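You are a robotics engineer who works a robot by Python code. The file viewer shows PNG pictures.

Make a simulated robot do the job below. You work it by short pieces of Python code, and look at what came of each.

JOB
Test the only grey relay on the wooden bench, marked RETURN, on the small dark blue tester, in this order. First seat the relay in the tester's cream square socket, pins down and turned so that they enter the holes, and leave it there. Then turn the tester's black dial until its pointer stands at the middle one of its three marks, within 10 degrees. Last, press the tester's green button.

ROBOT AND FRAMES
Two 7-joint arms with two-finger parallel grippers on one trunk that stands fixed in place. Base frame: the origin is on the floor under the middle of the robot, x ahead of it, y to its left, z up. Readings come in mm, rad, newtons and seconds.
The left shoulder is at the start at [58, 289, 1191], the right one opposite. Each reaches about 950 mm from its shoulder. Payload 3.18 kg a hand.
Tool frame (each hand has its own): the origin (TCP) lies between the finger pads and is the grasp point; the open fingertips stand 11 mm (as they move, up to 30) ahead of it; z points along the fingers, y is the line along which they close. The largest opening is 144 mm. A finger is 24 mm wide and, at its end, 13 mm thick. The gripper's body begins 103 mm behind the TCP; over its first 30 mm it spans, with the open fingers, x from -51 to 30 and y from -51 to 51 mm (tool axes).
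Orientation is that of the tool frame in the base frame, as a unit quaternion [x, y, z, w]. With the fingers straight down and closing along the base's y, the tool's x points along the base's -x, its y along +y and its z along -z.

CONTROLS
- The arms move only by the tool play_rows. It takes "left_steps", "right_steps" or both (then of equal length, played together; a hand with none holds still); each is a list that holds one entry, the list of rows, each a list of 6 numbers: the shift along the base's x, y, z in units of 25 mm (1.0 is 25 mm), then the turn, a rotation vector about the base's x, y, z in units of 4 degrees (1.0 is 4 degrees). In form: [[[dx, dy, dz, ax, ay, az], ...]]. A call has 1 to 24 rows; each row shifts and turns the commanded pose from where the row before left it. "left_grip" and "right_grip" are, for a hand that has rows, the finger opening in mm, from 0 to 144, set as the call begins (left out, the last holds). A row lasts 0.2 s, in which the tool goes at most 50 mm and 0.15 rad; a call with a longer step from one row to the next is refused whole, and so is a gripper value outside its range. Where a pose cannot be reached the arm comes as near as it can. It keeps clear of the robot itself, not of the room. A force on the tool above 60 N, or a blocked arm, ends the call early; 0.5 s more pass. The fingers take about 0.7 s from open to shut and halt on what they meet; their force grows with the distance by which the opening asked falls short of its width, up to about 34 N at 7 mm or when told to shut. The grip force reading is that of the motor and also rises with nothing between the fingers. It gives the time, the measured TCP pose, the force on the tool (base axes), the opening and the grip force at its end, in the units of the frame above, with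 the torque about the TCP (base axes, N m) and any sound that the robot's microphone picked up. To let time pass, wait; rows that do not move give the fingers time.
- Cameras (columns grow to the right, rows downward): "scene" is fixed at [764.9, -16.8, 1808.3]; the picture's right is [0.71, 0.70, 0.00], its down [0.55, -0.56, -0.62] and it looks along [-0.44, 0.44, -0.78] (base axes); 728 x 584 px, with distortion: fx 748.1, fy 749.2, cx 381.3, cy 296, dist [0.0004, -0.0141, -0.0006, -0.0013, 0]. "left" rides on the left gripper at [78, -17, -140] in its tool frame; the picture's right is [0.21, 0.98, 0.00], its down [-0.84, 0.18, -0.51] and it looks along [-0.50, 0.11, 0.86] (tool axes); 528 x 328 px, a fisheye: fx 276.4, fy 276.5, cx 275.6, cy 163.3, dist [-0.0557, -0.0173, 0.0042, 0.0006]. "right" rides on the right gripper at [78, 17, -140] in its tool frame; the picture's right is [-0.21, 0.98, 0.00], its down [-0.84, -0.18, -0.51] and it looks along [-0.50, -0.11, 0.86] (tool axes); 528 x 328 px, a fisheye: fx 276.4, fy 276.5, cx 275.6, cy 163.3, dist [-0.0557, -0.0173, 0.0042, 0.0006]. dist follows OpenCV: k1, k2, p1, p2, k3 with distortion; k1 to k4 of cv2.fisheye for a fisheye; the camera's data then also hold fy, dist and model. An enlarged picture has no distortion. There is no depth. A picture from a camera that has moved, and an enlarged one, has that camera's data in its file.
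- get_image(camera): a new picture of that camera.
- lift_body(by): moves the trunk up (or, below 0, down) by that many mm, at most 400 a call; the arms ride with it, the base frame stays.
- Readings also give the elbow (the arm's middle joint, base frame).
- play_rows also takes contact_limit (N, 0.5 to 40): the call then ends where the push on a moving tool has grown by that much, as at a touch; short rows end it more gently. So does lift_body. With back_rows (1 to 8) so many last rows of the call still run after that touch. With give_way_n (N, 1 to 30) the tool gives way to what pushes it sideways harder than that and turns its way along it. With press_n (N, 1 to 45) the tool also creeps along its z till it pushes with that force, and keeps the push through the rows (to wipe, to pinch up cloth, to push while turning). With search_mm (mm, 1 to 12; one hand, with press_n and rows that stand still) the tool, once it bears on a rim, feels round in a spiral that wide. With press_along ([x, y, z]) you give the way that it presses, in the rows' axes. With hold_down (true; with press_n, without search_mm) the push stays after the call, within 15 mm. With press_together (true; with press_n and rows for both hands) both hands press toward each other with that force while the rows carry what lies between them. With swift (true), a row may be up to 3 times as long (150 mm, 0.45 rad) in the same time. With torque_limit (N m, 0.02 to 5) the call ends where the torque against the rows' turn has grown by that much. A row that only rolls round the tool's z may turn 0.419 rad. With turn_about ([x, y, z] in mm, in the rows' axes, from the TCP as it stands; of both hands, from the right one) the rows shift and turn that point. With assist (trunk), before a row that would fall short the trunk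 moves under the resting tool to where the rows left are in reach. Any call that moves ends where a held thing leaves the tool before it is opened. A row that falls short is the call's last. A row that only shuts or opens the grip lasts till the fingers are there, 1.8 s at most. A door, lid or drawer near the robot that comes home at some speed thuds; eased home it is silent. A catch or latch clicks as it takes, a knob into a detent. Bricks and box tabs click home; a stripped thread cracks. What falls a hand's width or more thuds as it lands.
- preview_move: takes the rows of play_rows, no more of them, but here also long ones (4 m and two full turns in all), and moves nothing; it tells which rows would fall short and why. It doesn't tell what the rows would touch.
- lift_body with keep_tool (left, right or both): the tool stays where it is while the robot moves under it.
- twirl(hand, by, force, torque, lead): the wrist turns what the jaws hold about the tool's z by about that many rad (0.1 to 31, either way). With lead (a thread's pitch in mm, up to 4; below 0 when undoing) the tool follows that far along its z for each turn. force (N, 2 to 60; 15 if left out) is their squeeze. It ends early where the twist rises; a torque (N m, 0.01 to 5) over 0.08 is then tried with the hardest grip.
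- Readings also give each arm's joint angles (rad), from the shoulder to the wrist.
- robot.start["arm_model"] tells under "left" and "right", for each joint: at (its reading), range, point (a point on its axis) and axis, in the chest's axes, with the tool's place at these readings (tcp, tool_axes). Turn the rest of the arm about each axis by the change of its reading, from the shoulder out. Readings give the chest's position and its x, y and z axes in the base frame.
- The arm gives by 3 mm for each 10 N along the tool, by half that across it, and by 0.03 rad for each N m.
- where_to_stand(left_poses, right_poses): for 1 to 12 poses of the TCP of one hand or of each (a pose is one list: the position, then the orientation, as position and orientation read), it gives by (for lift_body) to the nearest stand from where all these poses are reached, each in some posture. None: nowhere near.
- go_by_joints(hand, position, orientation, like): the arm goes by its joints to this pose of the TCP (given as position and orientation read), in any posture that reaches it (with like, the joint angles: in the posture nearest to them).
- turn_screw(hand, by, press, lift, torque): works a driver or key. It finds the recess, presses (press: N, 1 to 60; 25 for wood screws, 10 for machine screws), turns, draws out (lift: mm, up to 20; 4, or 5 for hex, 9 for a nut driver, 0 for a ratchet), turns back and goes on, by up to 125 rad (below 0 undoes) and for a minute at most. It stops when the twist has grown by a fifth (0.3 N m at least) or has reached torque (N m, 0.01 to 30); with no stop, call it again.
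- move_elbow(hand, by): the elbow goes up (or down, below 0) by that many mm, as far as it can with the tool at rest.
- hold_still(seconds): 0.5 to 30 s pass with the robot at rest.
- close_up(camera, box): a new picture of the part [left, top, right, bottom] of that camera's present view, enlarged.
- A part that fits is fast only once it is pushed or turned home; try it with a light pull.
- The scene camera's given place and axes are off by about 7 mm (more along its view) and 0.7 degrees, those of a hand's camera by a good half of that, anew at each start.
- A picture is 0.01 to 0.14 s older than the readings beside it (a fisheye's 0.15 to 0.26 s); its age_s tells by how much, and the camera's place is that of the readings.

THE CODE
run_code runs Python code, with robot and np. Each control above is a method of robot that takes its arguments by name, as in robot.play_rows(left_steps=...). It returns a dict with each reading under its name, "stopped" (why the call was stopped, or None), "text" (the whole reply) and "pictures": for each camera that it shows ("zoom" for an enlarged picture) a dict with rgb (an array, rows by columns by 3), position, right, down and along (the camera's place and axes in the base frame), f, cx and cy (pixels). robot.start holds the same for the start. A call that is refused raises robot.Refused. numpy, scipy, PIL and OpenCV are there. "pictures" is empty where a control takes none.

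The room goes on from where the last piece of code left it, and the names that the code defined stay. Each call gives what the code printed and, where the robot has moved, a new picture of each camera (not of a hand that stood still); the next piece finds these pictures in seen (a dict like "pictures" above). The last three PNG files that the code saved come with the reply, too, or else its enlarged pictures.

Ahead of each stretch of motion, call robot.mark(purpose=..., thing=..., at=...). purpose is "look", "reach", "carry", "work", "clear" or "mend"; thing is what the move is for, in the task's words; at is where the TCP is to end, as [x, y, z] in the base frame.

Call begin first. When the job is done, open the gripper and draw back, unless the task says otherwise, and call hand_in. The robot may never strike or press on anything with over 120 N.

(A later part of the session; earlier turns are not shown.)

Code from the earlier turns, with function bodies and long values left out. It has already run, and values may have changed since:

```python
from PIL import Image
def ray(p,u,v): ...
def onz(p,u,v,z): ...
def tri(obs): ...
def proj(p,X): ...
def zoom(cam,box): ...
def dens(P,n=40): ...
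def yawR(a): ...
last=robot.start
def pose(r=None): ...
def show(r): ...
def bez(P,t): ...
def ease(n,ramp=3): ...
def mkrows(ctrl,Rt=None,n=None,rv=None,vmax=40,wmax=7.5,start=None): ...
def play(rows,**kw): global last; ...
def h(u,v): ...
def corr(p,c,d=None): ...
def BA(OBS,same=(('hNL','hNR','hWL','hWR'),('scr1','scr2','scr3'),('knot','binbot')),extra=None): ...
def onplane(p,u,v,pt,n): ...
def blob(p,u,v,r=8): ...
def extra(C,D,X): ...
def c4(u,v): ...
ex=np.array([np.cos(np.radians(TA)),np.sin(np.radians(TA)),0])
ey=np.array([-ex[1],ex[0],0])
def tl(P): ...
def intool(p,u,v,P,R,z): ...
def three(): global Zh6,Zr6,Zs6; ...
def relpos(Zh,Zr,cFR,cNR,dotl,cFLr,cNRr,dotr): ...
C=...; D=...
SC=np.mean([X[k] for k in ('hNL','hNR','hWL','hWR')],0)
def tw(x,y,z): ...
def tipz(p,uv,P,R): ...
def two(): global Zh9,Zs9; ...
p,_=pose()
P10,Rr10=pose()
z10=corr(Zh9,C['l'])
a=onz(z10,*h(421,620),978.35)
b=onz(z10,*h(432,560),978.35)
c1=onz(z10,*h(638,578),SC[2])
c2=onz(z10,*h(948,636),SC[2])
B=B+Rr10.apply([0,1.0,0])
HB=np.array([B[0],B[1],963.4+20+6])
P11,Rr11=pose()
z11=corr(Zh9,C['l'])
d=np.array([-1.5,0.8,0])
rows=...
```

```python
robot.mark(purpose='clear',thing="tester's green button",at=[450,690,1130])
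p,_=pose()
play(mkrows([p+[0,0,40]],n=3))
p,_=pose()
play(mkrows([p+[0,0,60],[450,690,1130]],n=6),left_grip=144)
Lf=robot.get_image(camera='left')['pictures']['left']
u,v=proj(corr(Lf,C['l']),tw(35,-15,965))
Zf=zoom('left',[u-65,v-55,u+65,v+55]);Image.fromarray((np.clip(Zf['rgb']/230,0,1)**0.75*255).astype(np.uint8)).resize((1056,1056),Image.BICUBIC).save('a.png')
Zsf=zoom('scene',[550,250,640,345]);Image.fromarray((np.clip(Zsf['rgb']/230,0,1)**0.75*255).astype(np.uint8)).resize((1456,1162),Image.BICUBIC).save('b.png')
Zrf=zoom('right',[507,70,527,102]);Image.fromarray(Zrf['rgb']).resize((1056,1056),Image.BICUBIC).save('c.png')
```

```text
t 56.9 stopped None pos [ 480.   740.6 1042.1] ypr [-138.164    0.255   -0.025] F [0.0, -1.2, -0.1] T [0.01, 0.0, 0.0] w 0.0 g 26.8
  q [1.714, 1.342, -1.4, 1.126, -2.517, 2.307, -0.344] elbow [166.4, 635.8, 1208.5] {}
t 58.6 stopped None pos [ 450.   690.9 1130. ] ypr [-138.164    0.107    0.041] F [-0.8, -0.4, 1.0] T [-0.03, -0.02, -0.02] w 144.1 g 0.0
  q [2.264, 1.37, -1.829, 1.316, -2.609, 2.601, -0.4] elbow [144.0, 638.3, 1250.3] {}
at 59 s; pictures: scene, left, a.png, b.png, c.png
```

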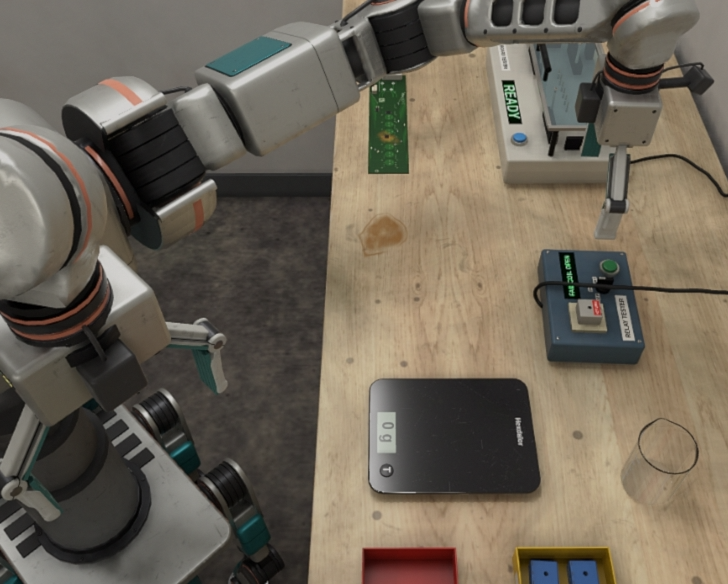

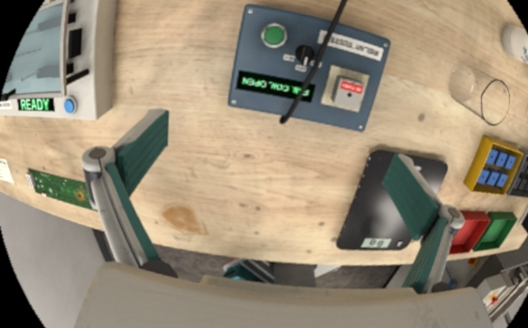

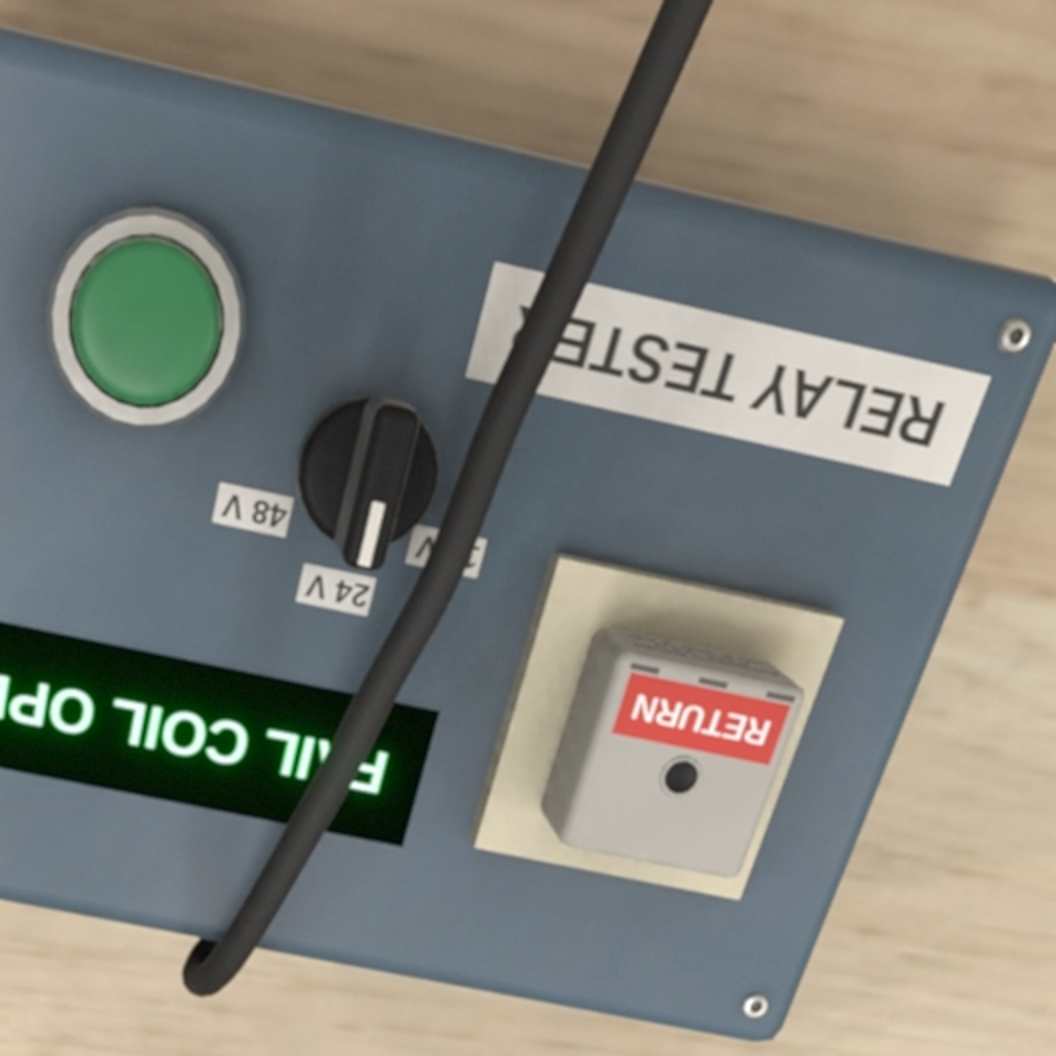

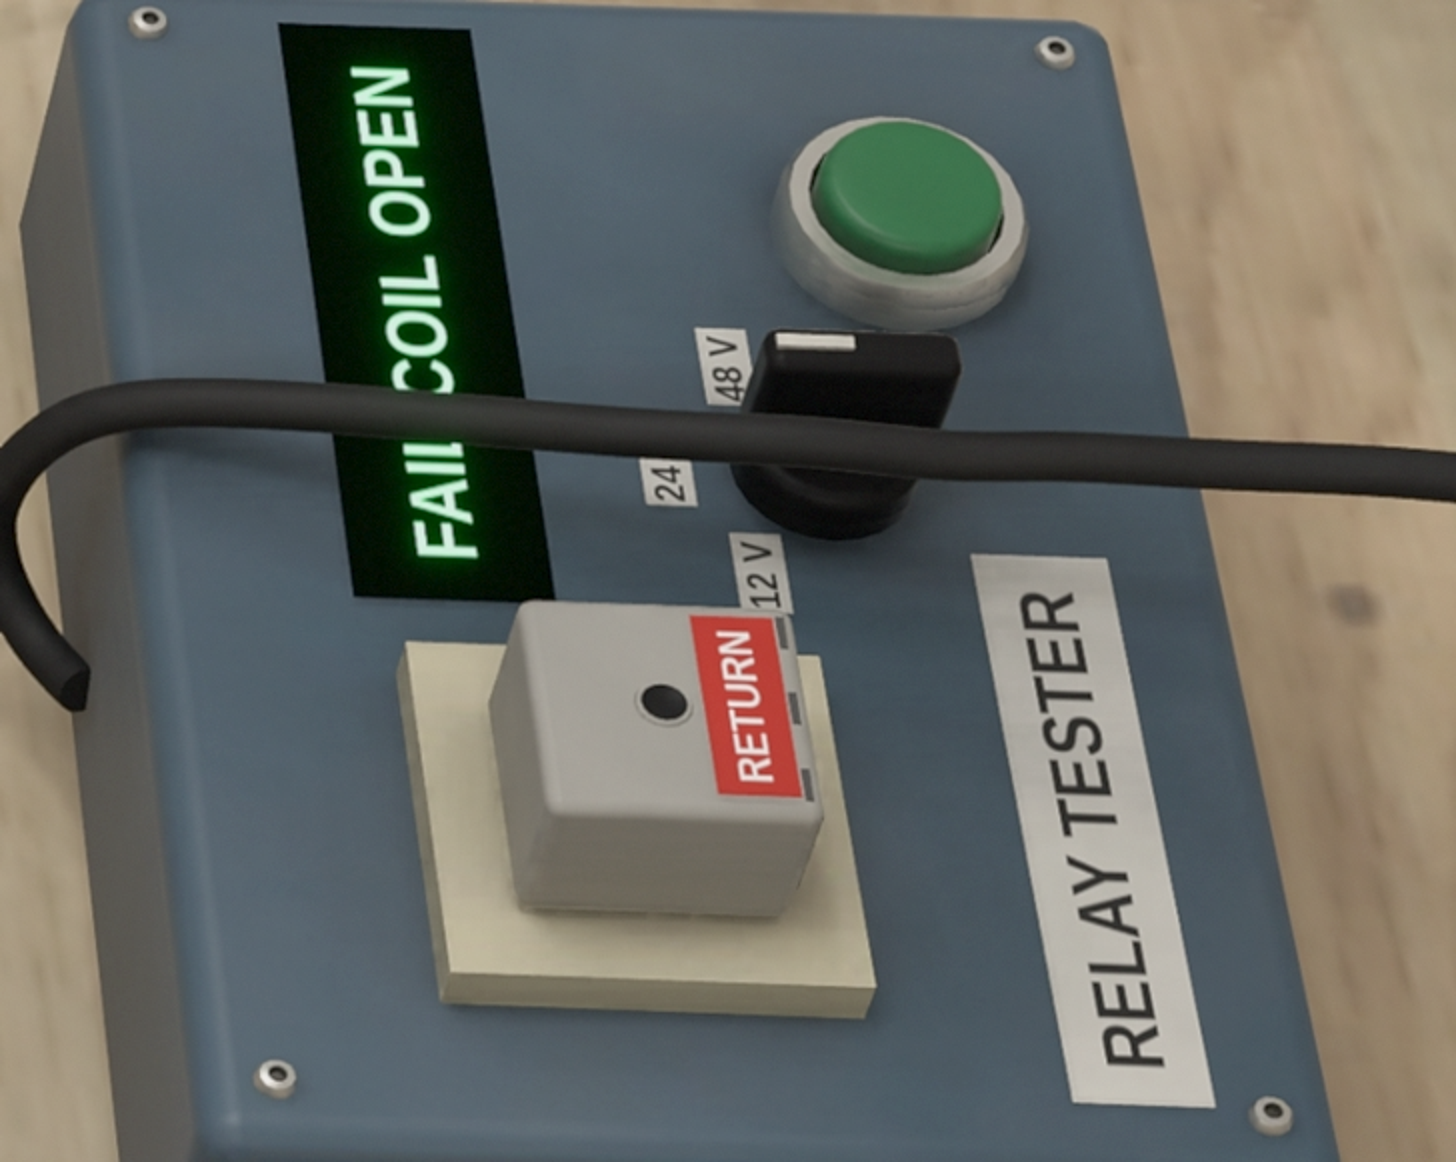

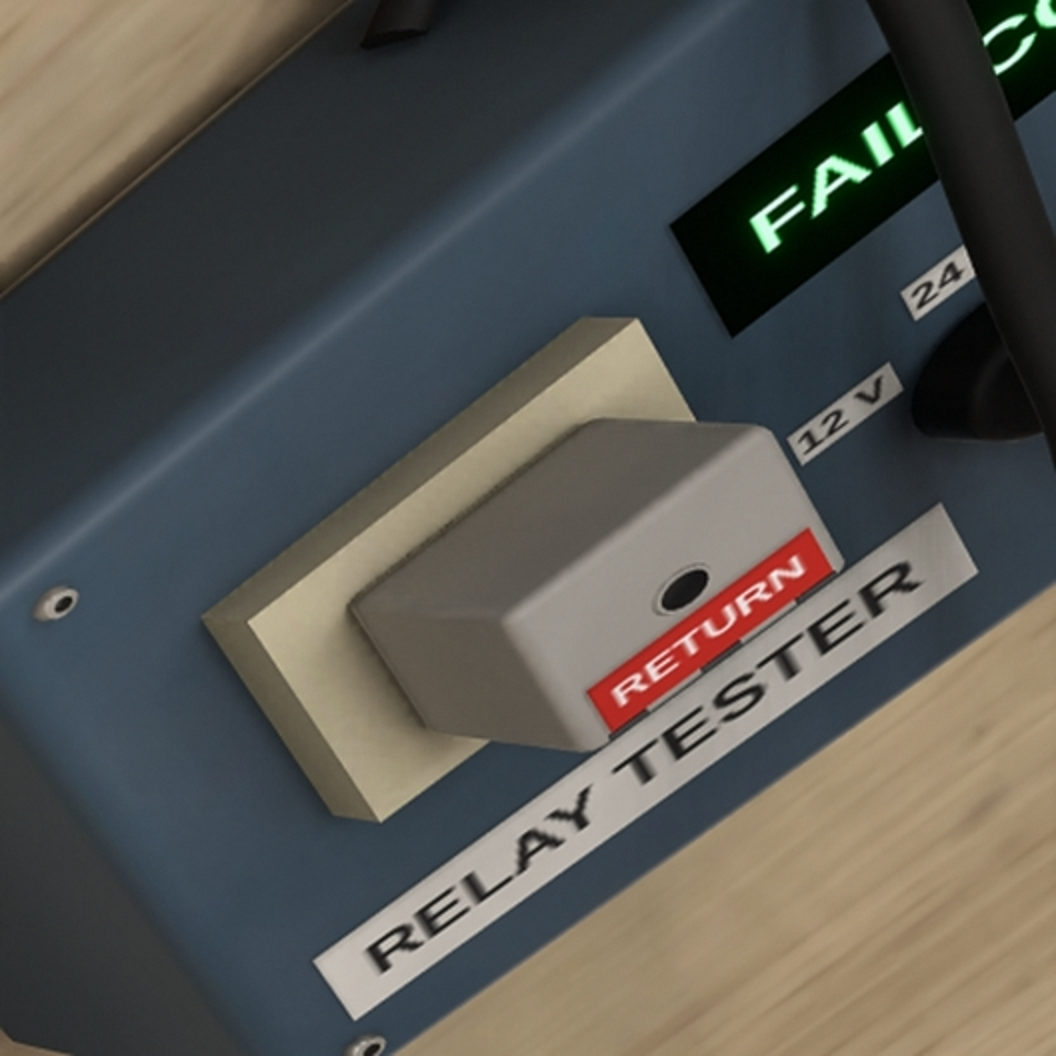

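```python
zl=corr(Zf,C['l']);zs=corr(Zsf,C['s']);zr=corr(Zrf,C['r'],D[('r',0)])
T=lambda a,b,c: tri([(zl,*h(*a)),(zs,*h(*b)),(zr,*h(*c))])[0]
FL=T((482,849),(406,641),(638,319));NL=T((739,899),(450,971),(248,622));NR=T((844,619),(877,988),(381,823));dot=T((681,776),(664,702),(685,590))
ctr=(FL+NR)/2;print('relay top middle from socket middle',dot-ctr,(dot-ctr)@ex,(dot-ctr)@ey)
ang=lambda v:np.degrees(np.arctan2(v[1],v[0]))%360
print('pointer L',ang(onz(zl,*h(365,566),978.35)-onz(zl,*h(378,502),978.35)),'S',ang(onz(zs,*h(776,339),978.35)-onz(zs,*h(855,341),978.35)))
print('to 24 V',ang(onz(zl,*h(336,590),954.4)-onz(zl,*h(370,471),960.5)),'tester',ang(FL-NL)+90)
```

```text
relay top middle from socket middle [-1.205 -0.183 19.833] 0.665080195395046 1.021943806716847
pointer L 224.63585426310158 S 223.0276789590358
to 24 V 222.1036707936764 tester 222.52166396433879
at 59 s; pictures: none, as the robot has not moved
```

Request:
hand_in()

```text
Handed in.
```

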